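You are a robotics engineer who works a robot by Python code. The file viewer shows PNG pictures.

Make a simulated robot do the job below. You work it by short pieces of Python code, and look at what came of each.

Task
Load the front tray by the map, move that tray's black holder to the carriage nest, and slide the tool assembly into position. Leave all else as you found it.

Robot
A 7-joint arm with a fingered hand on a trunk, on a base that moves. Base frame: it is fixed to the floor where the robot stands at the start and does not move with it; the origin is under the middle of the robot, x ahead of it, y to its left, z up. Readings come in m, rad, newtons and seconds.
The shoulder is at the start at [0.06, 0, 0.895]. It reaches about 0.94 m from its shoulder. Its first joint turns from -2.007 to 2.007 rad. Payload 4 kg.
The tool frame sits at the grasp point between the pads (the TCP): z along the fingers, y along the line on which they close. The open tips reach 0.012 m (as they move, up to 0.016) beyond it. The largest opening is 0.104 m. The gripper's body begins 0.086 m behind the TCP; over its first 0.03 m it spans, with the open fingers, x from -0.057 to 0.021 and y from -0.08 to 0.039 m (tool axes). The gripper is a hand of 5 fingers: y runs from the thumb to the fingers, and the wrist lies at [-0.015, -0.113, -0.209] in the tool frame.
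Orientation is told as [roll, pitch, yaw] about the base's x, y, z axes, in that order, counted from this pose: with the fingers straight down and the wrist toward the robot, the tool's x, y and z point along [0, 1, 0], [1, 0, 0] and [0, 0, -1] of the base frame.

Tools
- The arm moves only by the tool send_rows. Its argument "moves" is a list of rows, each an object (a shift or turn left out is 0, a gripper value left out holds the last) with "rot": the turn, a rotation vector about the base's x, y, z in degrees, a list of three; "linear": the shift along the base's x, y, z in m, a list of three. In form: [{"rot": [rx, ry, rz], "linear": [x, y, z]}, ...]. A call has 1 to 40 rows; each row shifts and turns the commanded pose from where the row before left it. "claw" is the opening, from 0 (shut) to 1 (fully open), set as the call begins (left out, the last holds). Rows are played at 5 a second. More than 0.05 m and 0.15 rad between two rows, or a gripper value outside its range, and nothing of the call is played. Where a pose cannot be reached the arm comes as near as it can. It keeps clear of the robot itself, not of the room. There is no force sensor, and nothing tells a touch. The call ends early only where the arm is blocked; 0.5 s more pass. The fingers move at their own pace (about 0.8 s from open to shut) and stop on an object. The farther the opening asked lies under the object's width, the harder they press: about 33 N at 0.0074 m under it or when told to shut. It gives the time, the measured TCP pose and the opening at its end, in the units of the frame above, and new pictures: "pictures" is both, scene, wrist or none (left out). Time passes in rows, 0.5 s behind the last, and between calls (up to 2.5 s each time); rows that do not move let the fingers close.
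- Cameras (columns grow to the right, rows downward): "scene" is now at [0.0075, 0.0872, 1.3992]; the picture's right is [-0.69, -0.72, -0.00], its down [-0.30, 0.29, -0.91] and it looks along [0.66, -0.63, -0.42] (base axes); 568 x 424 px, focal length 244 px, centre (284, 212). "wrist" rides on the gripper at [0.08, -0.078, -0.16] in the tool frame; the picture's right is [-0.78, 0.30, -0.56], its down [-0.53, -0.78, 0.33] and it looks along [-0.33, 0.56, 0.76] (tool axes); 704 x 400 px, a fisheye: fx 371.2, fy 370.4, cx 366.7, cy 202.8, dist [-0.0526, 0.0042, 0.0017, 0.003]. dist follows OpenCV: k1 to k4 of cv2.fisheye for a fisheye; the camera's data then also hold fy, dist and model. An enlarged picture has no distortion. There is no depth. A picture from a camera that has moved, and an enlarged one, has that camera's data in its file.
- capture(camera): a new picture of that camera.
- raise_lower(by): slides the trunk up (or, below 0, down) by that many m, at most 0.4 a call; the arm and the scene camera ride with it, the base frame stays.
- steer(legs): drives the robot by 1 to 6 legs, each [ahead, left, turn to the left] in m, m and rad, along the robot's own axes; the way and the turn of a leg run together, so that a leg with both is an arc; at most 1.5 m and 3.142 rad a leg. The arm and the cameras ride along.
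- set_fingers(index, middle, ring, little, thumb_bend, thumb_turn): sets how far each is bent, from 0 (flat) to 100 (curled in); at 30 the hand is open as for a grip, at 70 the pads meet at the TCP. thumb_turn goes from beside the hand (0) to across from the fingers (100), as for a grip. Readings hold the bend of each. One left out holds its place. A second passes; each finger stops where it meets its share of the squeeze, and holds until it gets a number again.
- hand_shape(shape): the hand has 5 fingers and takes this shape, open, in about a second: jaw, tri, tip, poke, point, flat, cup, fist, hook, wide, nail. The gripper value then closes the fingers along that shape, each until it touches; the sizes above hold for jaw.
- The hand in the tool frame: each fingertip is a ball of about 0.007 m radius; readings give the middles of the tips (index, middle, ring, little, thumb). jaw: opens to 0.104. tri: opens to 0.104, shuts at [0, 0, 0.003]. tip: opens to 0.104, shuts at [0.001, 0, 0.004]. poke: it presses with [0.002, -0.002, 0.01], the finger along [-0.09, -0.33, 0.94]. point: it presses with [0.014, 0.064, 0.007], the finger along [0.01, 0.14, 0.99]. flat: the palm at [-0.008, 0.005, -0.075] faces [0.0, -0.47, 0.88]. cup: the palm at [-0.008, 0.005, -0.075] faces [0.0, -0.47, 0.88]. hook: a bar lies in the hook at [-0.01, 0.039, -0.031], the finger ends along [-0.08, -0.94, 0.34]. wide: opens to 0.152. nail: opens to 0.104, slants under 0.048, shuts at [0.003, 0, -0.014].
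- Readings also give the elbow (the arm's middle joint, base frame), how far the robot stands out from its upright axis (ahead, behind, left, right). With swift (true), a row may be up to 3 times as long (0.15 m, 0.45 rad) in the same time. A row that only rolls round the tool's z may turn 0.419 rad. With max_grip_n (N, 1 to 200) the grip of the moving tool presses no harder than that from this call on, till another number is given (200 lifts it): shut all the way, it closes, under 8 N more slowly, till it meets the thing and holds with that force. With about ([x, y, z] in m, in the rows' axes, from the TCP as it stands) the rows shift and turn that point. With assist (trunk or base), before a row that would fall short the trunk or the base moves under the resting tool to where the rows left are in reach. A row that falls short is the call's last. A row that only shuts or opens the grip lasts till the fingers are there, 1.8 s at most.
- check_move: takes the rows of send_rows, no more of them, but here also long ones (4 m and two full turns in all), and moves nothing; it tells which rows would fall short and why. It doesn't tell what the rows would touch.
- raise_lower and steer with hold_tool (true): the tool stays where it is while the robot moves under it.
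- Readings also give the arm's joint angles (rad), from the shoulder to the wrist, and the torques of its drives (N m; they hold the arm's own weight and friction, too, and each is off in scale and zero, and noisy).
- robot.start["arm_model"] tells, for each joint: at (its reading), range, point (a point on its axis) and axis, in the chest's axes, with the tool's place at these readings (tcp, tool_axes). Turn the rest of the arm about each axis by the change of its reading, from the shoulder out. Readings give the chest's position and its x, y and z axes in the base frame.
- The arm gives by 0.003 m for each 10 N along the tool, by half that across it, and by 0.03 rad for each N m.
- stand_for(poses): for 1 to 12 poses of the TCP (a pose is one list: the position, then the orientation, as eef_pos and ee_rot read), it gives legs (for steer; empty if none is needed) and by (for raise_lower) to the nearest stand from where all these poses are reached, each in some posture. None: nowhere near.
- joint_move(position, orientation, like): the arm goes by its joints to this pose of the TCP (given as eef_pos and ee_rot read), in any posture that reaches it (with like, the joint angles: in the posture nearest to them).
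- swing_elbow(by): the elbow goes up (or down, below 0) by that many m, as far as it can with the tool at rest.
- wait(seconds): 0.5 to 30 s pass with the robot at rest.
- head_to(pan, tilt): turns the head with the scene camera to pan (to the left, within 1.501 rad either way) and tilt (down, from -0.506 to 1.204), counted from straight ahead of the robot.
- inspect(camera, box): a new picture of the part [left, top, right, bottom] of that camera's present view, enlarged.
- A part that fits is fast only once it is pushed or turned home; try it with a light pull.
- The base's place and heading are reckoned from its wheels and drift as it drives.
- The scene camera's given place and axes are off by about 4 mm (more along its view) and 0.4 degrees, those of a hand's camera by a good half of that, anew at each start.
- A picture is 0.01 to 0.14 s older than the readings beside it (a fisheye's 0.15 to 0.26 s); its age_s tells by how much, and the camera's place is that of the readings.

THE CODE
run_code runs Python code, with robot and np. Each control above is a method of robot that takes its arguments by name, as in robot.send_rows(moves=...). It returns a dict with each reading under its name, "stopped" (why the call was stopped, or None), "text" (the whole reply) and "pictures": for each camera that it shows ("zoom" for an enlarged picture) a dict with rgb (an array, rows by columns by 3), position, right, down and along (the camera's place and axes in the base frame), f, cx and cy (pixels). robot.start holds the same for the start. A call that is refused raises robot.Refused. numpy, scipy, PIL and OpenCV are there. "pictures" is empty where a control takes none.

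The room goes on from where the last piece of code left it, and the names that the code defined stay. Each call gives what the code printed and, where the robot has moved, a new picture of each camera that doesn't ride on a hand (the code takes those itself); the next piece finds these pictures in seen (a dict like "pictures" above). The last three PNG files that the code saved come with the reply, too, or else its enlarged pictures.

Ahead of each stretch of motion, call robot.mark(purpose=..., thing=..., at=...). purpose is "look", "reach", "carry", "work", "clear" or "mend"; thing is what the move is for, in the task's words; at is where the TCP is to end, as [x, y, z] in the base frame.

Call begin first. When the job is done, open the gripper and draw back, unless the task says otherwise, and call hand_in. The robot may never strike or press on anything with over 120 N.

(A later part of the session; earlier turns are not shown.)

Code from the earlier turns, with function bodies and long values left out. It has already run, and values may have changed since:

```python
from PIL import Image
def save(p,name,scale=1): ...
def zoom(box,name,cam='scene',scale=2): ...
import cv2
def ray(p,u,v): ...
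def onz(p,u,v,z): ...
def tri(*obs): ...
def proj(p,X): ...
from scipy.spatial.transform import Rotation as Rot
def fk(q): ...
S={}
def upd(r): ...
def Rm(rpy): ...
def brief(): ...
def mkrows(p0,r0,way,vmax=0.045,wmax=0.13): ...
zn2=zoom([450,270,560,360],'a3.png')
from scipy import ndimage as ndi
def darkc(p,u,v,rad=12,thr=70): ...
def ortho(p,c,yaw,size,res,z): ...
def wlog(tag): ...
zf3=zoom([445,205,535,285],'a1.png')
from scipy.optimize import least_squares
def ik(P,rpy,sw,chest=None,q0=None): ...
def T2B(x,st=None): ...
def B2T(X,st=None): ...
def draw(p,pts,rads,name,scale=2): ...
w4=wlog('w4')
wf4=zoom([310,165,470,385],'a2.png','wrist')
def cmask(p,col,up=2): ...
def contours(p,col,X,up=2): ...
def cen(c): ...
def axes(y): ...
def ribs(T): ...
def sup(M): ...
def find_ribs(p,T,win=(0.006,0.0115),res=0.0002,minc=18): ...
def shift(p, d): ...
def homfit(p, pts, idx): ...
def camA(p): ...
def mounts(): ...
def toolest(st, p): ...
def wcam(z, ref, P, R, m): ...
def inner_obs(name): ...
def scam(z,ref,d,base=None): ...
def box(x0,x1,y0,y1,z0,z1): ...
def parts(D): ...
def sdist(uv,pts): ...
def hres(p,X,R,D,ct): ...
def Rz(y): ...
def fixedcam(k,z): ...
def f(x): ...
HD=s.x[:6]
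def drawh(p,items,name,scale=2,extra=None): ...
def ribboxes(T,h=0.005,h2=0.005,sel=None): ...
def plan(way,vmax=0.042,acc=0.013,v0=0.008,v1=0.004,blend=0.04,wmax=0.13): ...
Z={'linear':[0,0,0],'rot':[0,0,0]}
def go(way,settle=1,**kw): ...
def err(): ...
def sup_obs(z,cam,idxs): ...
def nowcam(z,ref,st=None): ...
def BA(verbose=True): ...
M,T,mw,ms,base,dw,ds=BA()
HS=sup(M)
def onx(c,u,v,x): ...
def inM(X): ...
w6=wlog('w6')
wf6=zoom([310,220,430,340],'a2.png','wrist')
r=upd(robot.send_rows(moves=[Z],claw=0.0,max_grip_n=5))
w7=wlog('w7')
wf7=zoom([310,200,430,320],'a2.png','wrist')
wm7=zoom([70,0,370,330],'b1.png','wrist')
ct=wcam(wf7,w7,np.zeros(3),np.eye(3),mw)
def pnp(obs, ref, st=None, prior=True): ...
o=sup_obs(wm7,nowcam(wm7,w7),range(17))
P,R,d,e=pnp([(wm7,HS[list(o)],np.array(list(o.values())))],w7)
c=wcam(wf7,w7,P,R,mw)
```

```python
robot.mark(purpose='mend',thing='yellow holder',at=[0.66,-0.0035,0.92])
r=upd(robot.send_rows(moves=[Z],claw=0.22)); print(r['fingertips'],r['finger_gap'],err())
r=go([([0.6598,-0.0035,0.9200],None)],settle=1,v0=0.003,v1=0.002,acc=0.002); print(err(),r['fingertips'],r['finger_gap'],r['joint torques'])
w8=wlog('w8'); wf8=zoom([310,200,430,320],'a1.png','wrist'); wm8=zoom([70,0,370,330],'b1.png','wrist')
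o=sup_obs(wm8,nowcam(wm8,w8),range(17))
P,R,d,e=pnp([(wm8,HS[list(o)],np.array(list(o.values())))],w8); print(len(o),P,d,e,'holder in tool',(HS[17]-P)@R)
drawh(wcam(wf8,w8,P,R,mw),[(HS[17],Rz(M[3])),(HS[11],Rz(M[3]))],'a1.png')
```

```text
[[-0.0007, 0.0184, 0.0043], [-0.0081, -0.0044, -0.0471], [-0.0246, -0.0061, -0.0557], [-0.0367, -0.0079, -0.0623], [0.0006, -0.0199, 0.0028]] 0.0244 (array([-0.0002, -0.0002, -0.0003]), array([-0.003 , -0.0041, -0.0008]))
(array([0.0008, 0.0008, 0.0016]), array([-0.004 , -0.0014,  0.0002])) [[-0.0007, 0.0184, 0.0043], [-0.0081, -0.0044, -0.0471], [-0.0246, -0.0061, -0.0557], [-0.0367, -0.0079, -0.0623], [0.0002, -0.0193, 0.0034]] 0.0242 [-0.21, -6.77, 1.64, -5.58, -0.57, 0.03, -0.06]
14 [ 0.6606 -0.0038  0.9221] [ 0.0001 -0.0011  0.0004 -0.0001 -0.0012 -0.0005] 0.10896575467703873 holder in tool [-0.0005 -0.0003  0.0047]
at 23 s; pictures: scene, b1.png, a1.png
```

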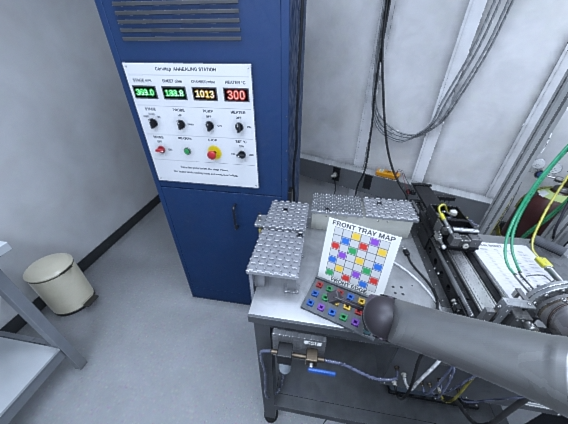

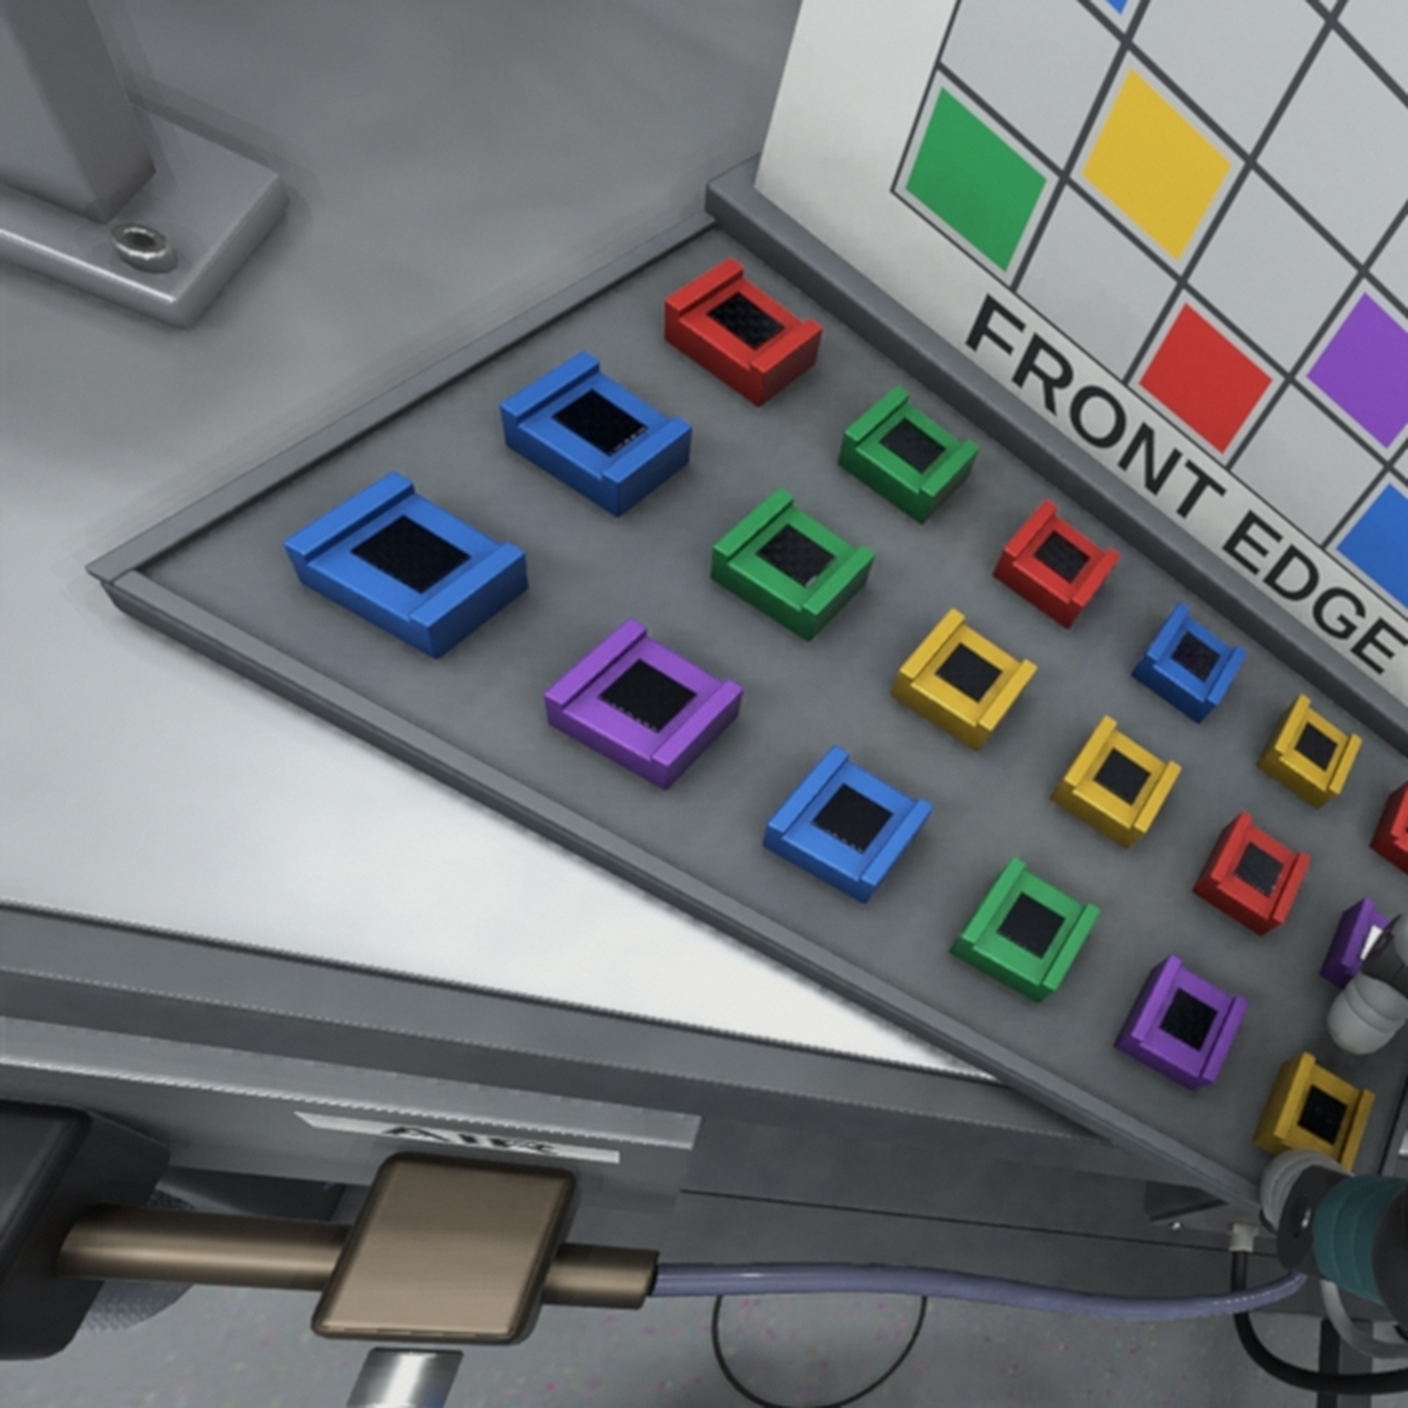

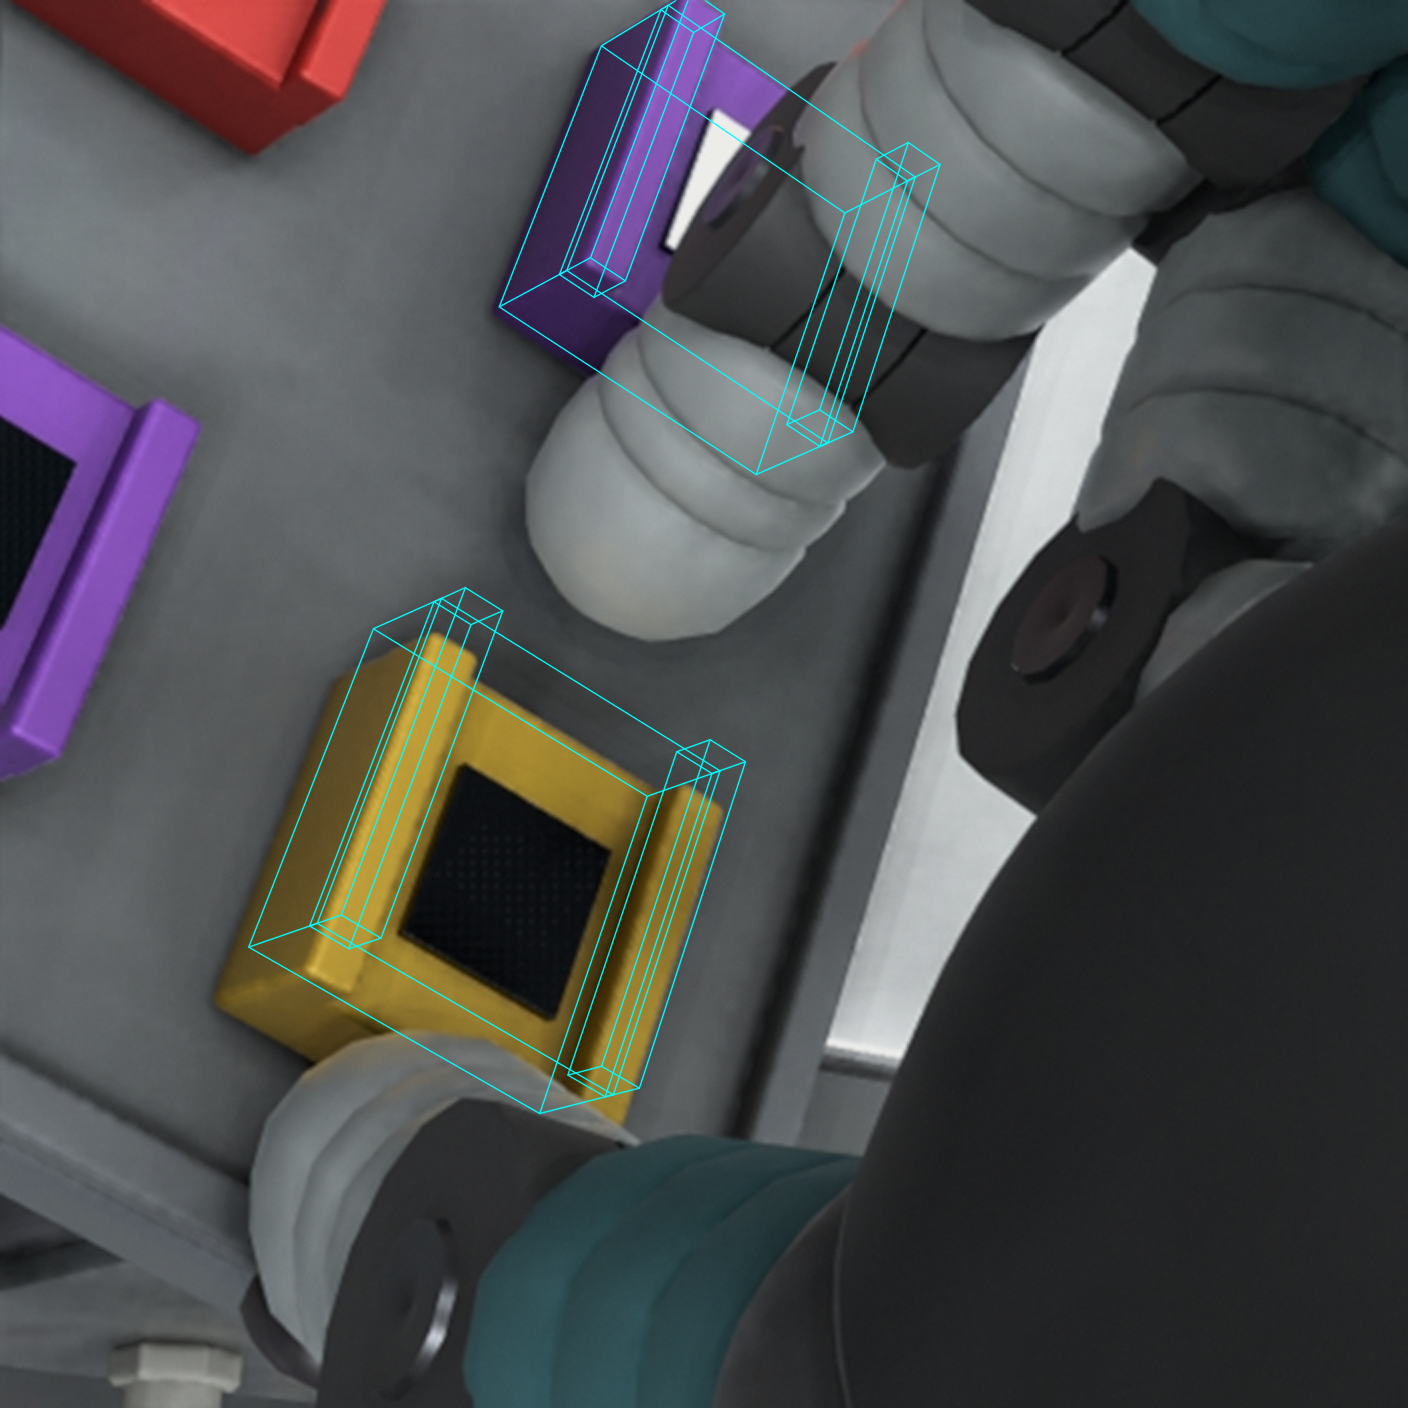

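```python
r=upd(robot.send_rows(moves=[Z],claw=0.0,max_grip_n=3)); print(r['time_s'],r['fingertips'],r['finger_gap'],r['bend'],err())
w9=wlog('w9'); wf9=zoom([310,200,430,320],'a1.png','wrist')
```

```text
24.5 [[0.0019, 0.0108, 0.0049], [-0.0079, -0.004, -0.0507], [-0.0235, -0.007, -0.0595], [-0.0363, -0.0088, -0.0656], [-0.0014, -0.0181, 0.003]] 0.0138 [67.0, 96.0, 98.0, 98.0, 64.0, 100.0] (array([0.0003, 0.0013, 0.0022]), array([-0.001 ,  0.0027,  0.0002]))
at 25 s; pictures: scene, a1.png
```

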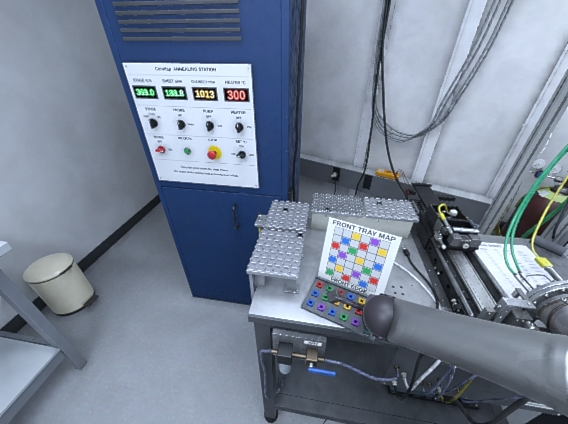

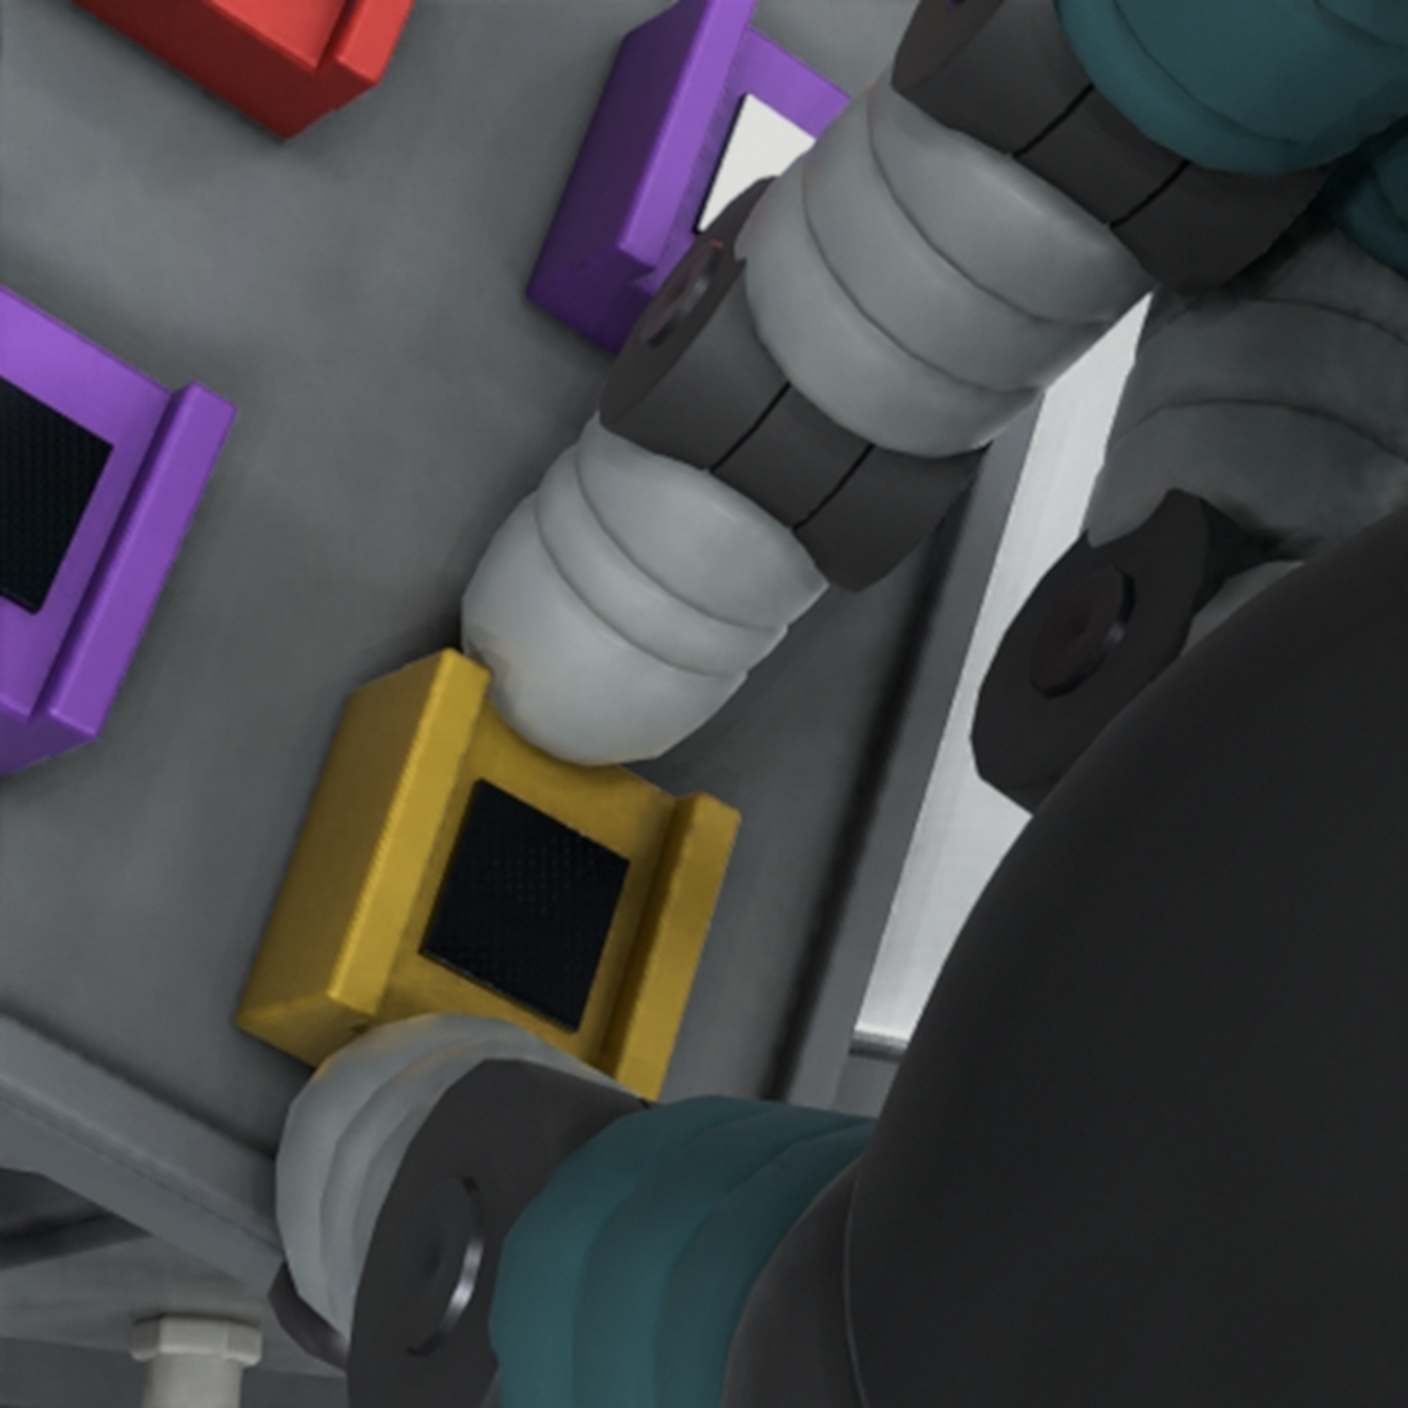

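```python
robot.mark(purpose='carry',thing='yellow holder',at=[0.81,0.29,1.014])
r=go([([0.6598,-0.0035,0.955],None)],settle=1,v0=0.005,acc=0.005,v1=0.008); print(r['time_s'],r['fingertips'],r['finger_gap'],err())
w10=wlog('w10'); wf10=zoom([310,200,430,320],'a1.png','wrist')
RH=np.array([[0,1,0],[1,0,0],[0,0,-1.]])  # holder axes in the tool frame for a front-back pinch
def colpts(c,col,X,up=2):
    ok,ch,sat=cmask(c,col,up)
    m=(ok&(sat>(85 if col=='P' else 110))&(ch>22)).astype('uint8')
    m=cv2.morphologyEx(m,cv2.MORPH_OPEN,np.ones((5,5),'uint8'))
    lab,n=ndi.label(m);uv=(proj(c,X)+0.5)*up-0.5;pix=c['f']*up/np.linalg.norm(X-c['position'])
    yy,xx=np.mgrid[:m.shape[0],:m.shape[1]];near=np.hypot(xx-uv[0],yy-uv[1])<0.009*pix
    cnt=np.bincount(lab[near],minlength=n+1);cnt[0]=0
    if cnt.max()<200: return None
    cs,h=cv2.findContours((lab==cnt.argmax()).astype('uint8'),cv2.RETR_CCOMP,cv2.CHAIN_APPROX_NONE)
    return (np.vstack([c_[:,0] for c_ in cs if len(c_)>60]).astype(float)+0.5)/up-0.5
def fit_holder(c,col,X0,R0_,sp,sr,tips=None):
    pts=colpts(c,col,X0)
    if pts is None: return None
    pts=pts[::3]
    if tips is not None:
        for t,rr in zip(tips,(0.0085,0.0105)):
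            pix=c['f']/np.linalg.norm(t-c['position']); pts=pts[np.linalg.norm(pts-proj(c,t),axis=1)>rr*pix]
    def dist(x):
        X=X0+x[:3];R=Rot.from_rotvec(x[3:]).as_matrix()@R0_;ps,sq=parts(HD)
        a=np.min([sdist(proj(c,X+b@R.T),pts) for b in ps],0)-0.27;b=sdist(proj(c,X+sq@R.T),pts)+0.27
        return np.where(np.abs(a)<np.abs(b),a,b)
    x=np.zeros(6);sg=np.r_[sp,sr]
    for fs,wt in((8,0.1),(2,0.3),(0.8,0.3)):
        s=least_squares(lambda x:np.r_[np.sign(dist(x))*fs*np.sqrt(np.log1p((dist(x)/fs)**2))*wt,x/sg],x,x_scale=sg);x=s.x
    return X0+x[:3],Rot.from_rotvec(x[3:]).as_matrix()@R0_,x[3:],float(np.mean(np.abs(dist(x))<1.5))
def inhand(z,ref,col,name=None,RH=RH,z0=0.0047):
    c=wcam(z,ref,np.zeros(3),np.eye(3),mw);tips=np.array(S['fingertips'])[[0,4]]
    X0=np.array([0,tips[:,1].mean()+0.0004,z0])
    out=fit_holder(c,col,X0,RH,[0.002,0.001,0.0007],[0.1,0.2,0.1],tips)
    if out is not None and name: drawh(c,[out[:2]],name,scale=1)
    return out
o=inhand(wf10,w10,'Y','a2.png'); print(o[0],np.degrees(o[2]),o[3])
```

```text
26.3 [[0.0027, 0.0036, 0.0035], [-0.0074, -0.0047, -0.0491], [-0.0248, -0.0069, -0.0564], [-0.0357, -0.0076, -0.0629], [-0.0005, -0.0079, 0.002]] 0.0001 (array([-0.0003,  0.0002, -0.0024]), array([-0.0004, -0.0009, -0.0008]))
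[ 0.0058 -0.0062  0.0058] [ 6.4431 -8.5007 -0.0005] 0.21200750469043153
at 26 s; pictures: scene, a1.png, a2.png
```

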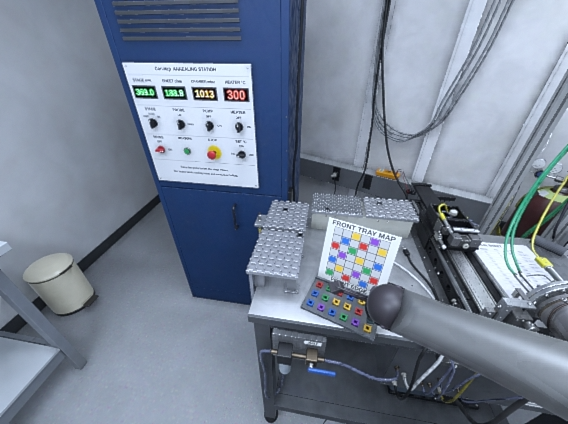

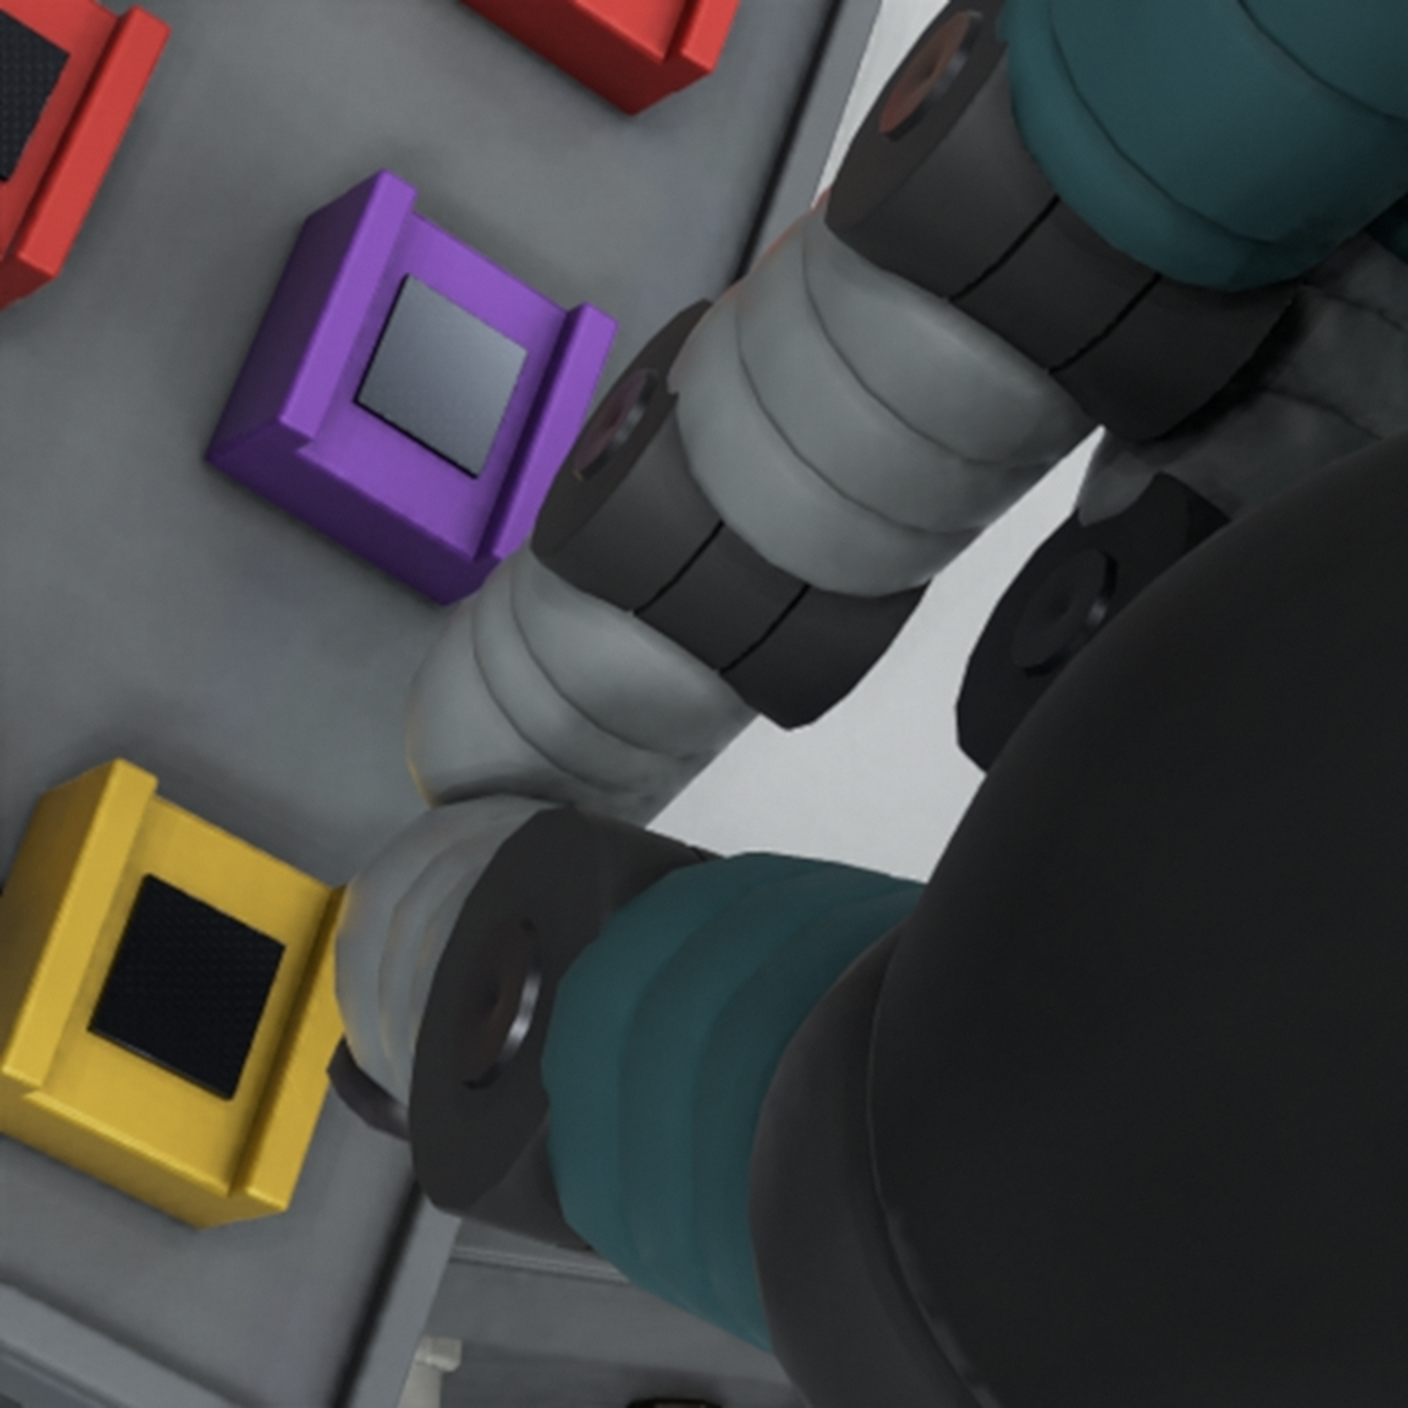

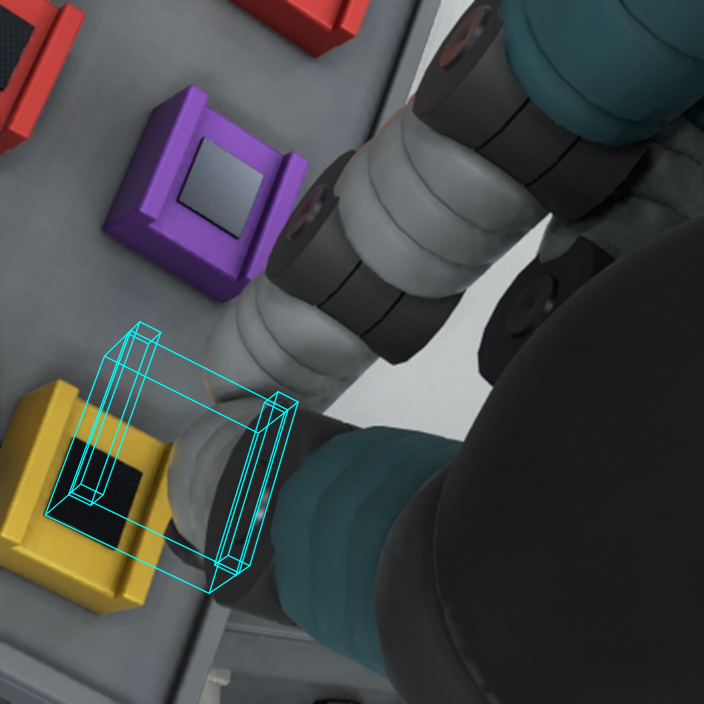

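```python
c4t=wcam(wf4,w4,np.zeros(3),np.eye(3),mw)
for x in(0.008,0.009,0.010,0.011):
    print(x,'nail DIP',onx(c4t,667,184,x),'thumb IP',onx(c4t,383,1060,x+0.002))
c8t=wcam(wf8,w8,np.zeros(3),np.eye(3),mw)
for x in(0.007,0.008,0.009,0.010): print(x,'tip DIP',onx(c8t,742,175,x),'thumb IP',onx(c8t,420,1305,x+0.002))
for x in(0.001,0.003,0.005):
    print(x,'index nail',onx(c4t,566,402,x),onx(c4t,585,428,x),onx(c4t,610,441,x),'thumb nail',onx(c4t,428,749,x),onx(c4t,412,766,x),onx(c4t,403,800,x))
    print('   tip shape thumb nail',onx(c8t,241,1308,x),onx(c8t,252,1278,x))
def crop(p,box,name,k=4):
    Image.fromarray(p['rgb'].astype('uint8')).crop(box).resize(((box[2]-box[0])*k,(box[3]-box[1])*k),Image.BICUBIC).save(name)
crop(zf3,(80,110,300,400),'a1.png')
crop(wf4,(170,60,420,460),'a2.png',3)
crop(zn2,(310,0,440,90),'a3.png',7)
```

```text
0.008 nail DIP [ 0.008   0.0382 -0.0182] thumb IP [ 0.01   -0.0453 -0.0252]
0.009 nail DIP [ 0.009   0.0366 -0.0202] thumb IP [ 0.011  -0.0457 -0.0271]
0.01 nail DIP [ 0.01    0.035  -0.0222] thumb IP [ 0.012  -0.0462 -0.029 ]
0.011 nail DIP [ 0.011   0.0334 -0.0242] thumb IP [ 0.013  -0.0466 -0.031 ]
0.007 tip DIP [ 0.007   0.0298 -0.008 ] thumb IP [ 0.009  -0.0304 -0.0194]
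0.008 tip DIP [ 0.008   0.0283 -0.0101] thumb IP [ 0.01   -0.031  -0.0214]
0.009 tip DIP [ 0.009   0.0268 -0.0122] thumb IP [ 0.011  -0.0317 -0.0234]
0.01 tip DIP [ 0.01    0.0254 -0.0143] thumb IP [ 0.012  -0.0324 -0.0254]
0.001 index nail [0.001  0.0239 0.0008] [ 0.001  0.019 -0.005] [ 0.001   0.0158 -0.0106] thumb nail [ 0.001  -0.0129  0.0035] [ 0.001  -0.0143  0.0055] [ 0.001  -0.0176  0.0048]
   tip shape thumb nail [ 0.001  -0.0234  0.0137] [ 0.001  -0.022   0.0137]
0.003 index nail [ 0.003   0.0213 -0.0033] [ 0.003   0.0166 -0.0089] [ 0.003   0.0135 -0.0144] thumb nail [ 0.003  -0.0145 -0.0006] [ 0.003  -0.0159  0.0013] [ 0.003  -0.0192  0.0006]
   tip shape thumb nail [ 0.003  -0.0248  0.0092] [ 0.003  -0.0234  0.0093]
0.005 index nail [ 0.005   0.0187 -0.0074] [ 0.005   0.0141 -0.0128] [ 0.005   0.0111 -0.0182] thumb nail [ 0.005  -0.0162 -0.0048] [ 0.005  -0.0175 -0.0029] [ 0.005  -0.0207 -0.0036]
   tip shape thumb nail [ 0.005  -0.0262  0.0048] [ 0.005  -0.0248  0.0049]
at 26 s; pictures: a1.png, a2.png, a3.png
```

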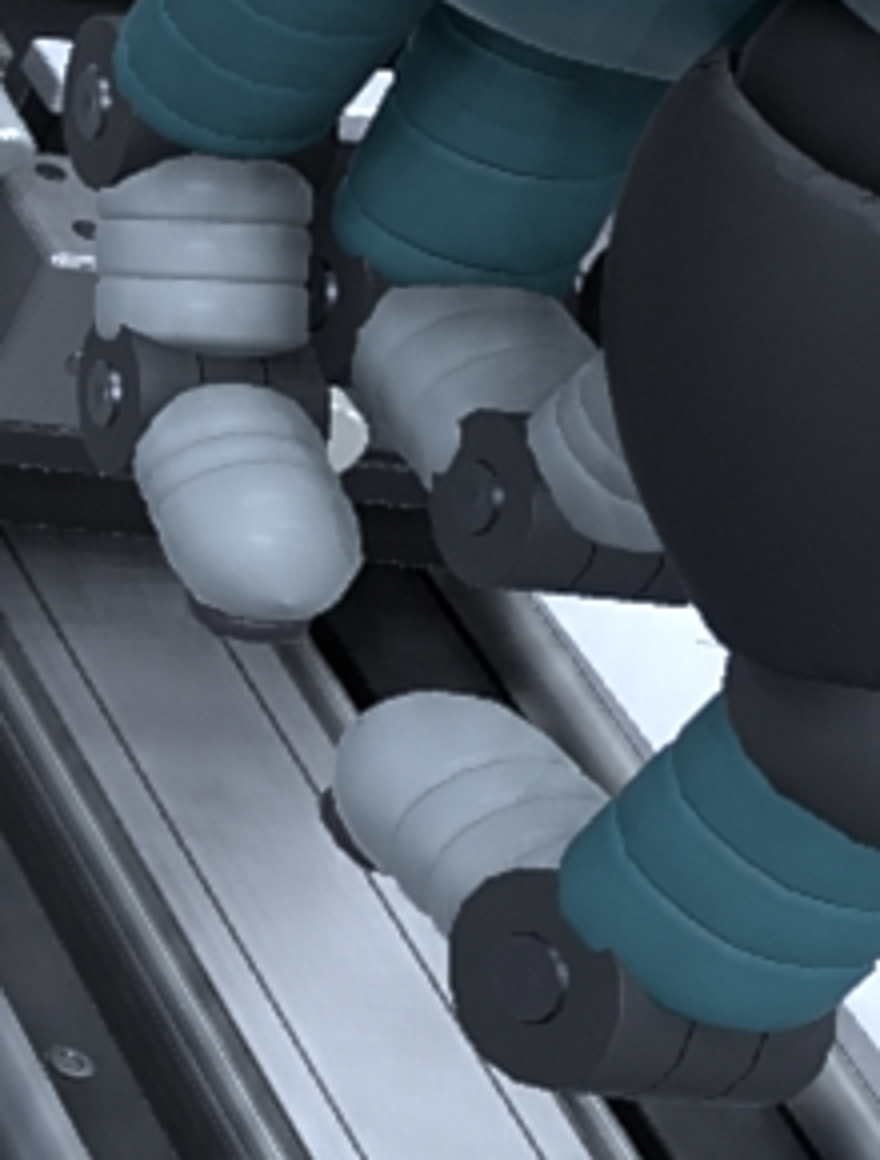

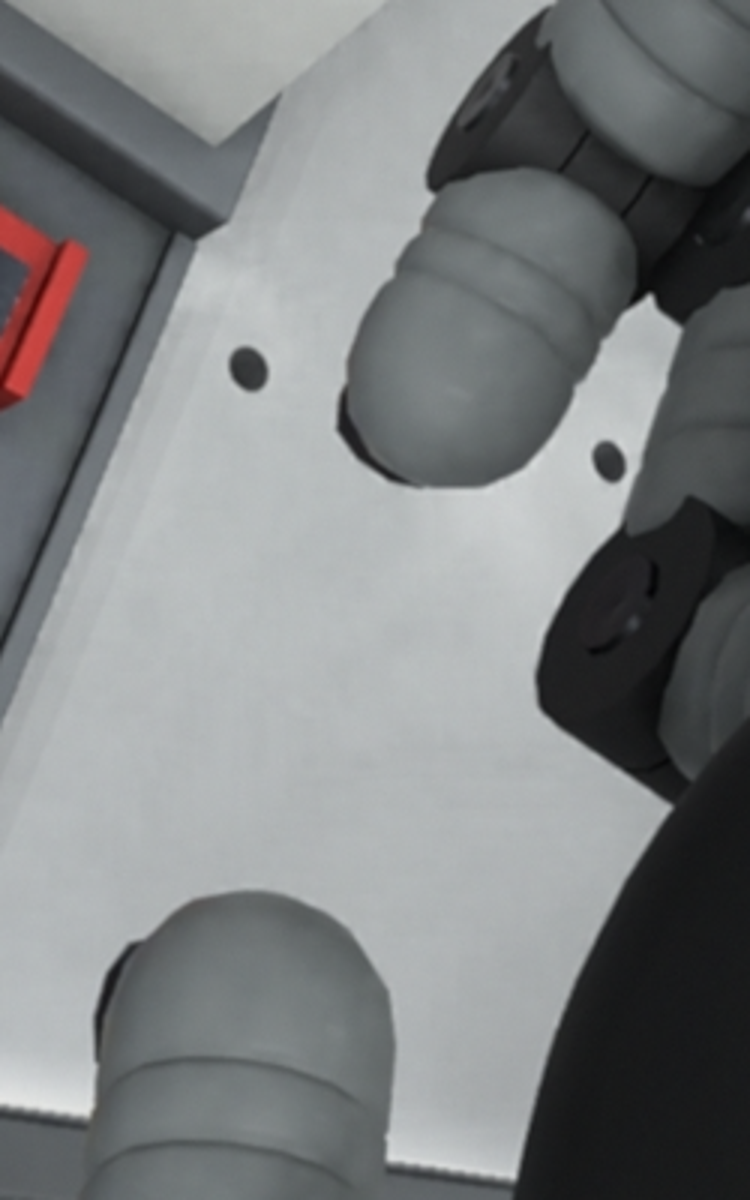

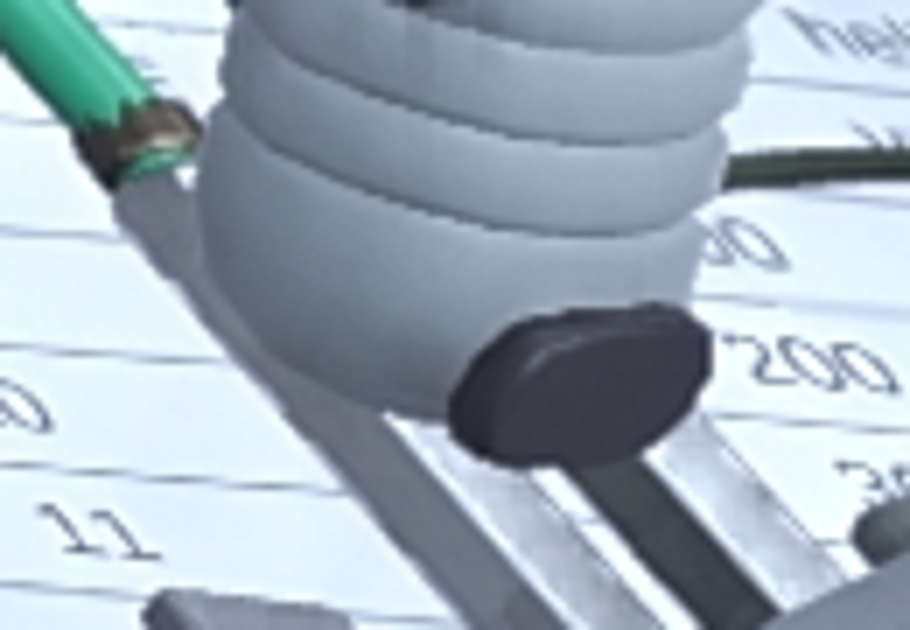

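```python
wm10=zoom([70,0,400,340],'b1.png','wrist')
o=sup_obs(wm10,nowcam(wm10,w10),range(17))
P,R,d,e=pnp([(wm10,HS[list(o)],np.array(list(o.values())))],w10); print(len(o),P,d,e)
c=wcam(wf10,w10,P,R,mw)
f_=fit_holder(c,'Y',HS[17]+[-0.003,0.001,0],Rz(M[3]),[0.003,0.003,1e-5],[1e-4,1e-4,0.2]); print(f_[0]-HS[17],np.degrees(f_[2]),f_[3])
Xy=f_[0];yy=M[3]+f_[2][2]
robot.mark(purpose='mend',thing='yellow holder',at=[Xy[0],Xy[1],0.9185])
r=go([([Xy[0],Xy[1],0.94],[0,0,yy]),([Xy[0],Xy[1],0.9185],None)],settle=1,claw=0.23,v0=0.003,acc=0.002,v1=0.002,vmax=0.006,blend=0.003); print(r['time_s'],r['fingertips'],r['finger_gap'],err(),r['joint torques'])
w11=wlog('w11'); wf11=zoom([310,200,430,320],'a1.png','wrist'); wm11=zoom([70,0,370,330],'b1.png','wrist')
o=sup_obs(wm11,nowcam(wm11,w11),range(17))
P,R,d,e=pnp([(wm11,HS[list(o)],np.array(list(o.values())))],w11); print(len(o),P,d,e,'holder in tool',(Xy-P)@R)
import os;os.remove('b1.png')
```

```text
15 [ 0.6602 -0.0039  0.9536] [ 0.0005 -0.0005  0.0009 -0.      0.0005  0.0003] 0.16116341213965799
[-0.0025  0.0018  0.    ] [0.    0.    3.217] 0.5146103896103896
28.9 [[0.0005, 0.0193, 0.0042], [-0.0079, -0.0037, -0.0472], [-0.0256, -0.0077, -0.0563], [-0.0369, -0.0082, -0.0625], [0.0004, -0.0193, 0.0037]] 0.0235 (array([ 0.0016, -0.0004,  0.002 ]), array([-0.0013, -0.0006,  0.0017])) [-0.18, -7.53, 1.42, -4.71, -0.26, 0.04, -0.08]
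13 [ 0.6587 -0.0023  0.9203] [-0.0002  0.0002 -0.0001 -0.0007 -0.0001  0.0004] 0.10775559752176171 holder in tool [-0.0003 -0.001   0.0029]
at 29 s; pictures: scene, a1.png
```

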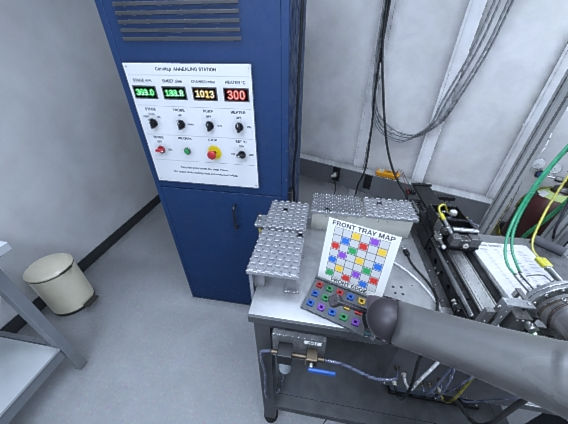

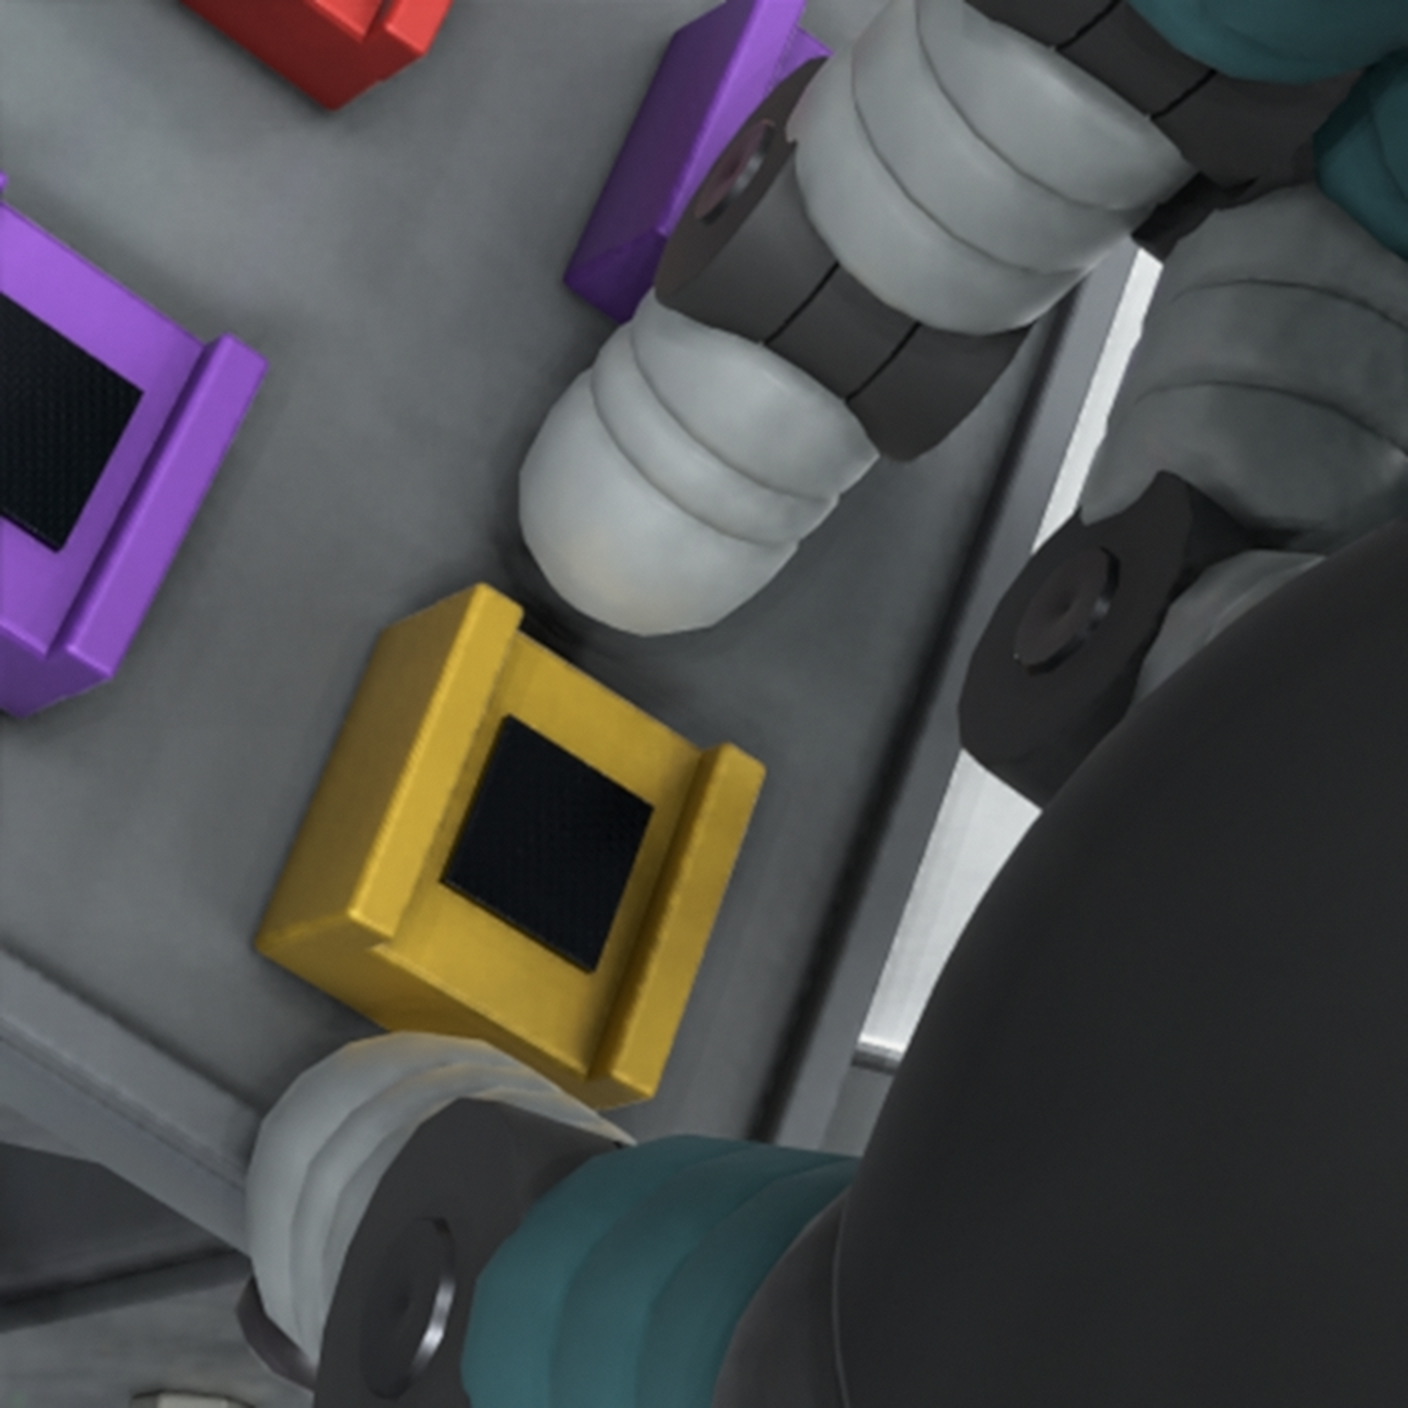

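```python
r=go([([Xy[0]-0.0005,Xy[1]+0.0003,0.9170],None)],settle=1); print(r['time_s'],r['fingertips'],r['finger_gap'],err(),r['joint torques'])
w12=wlog('w12'); wf12=zoom([310,200,430,320],'a1.png','wrist'); wm12=zoom([70,0,370,330],'b1.png','wrist')
o=sup_obs(wm12,nowcam(wm12,w12),range(17))
P,R,d,e=pnp([(wm12,HS[list(o)],np.array(list(o.values())))],w12); print(len(o),P,d,e,'holder in tool',(Xy-P)@R)
os.remove('b1.png')
```

```text
29.8 [[0.0005, 0.0193, 0.0042], [-0.0079, -0.0037, -0.0472], [-0.0256, -0.0077, -0.0563], [-0.0369, -0.0082, -0.0625], [0.0004, -0.02, 0.0035]] 0.0251 (array([ 0.002 , -0.0005,  0.0033]), array([-0.0045, -0.0058,  0.0037])) [0.3, -7.15, 1.12, -3.35, 0.36, 0.09, -0.11]
14 [ 0.6588 -0.0017  0.9205] [-0.      0.0006  0.0005 -0.0005 -0.0004 -0.0016] 0.09572478569745724 holder in tool [-0.0009 -0.0008  0.0031]
at 30 s; pictures: scene, a1.png
```

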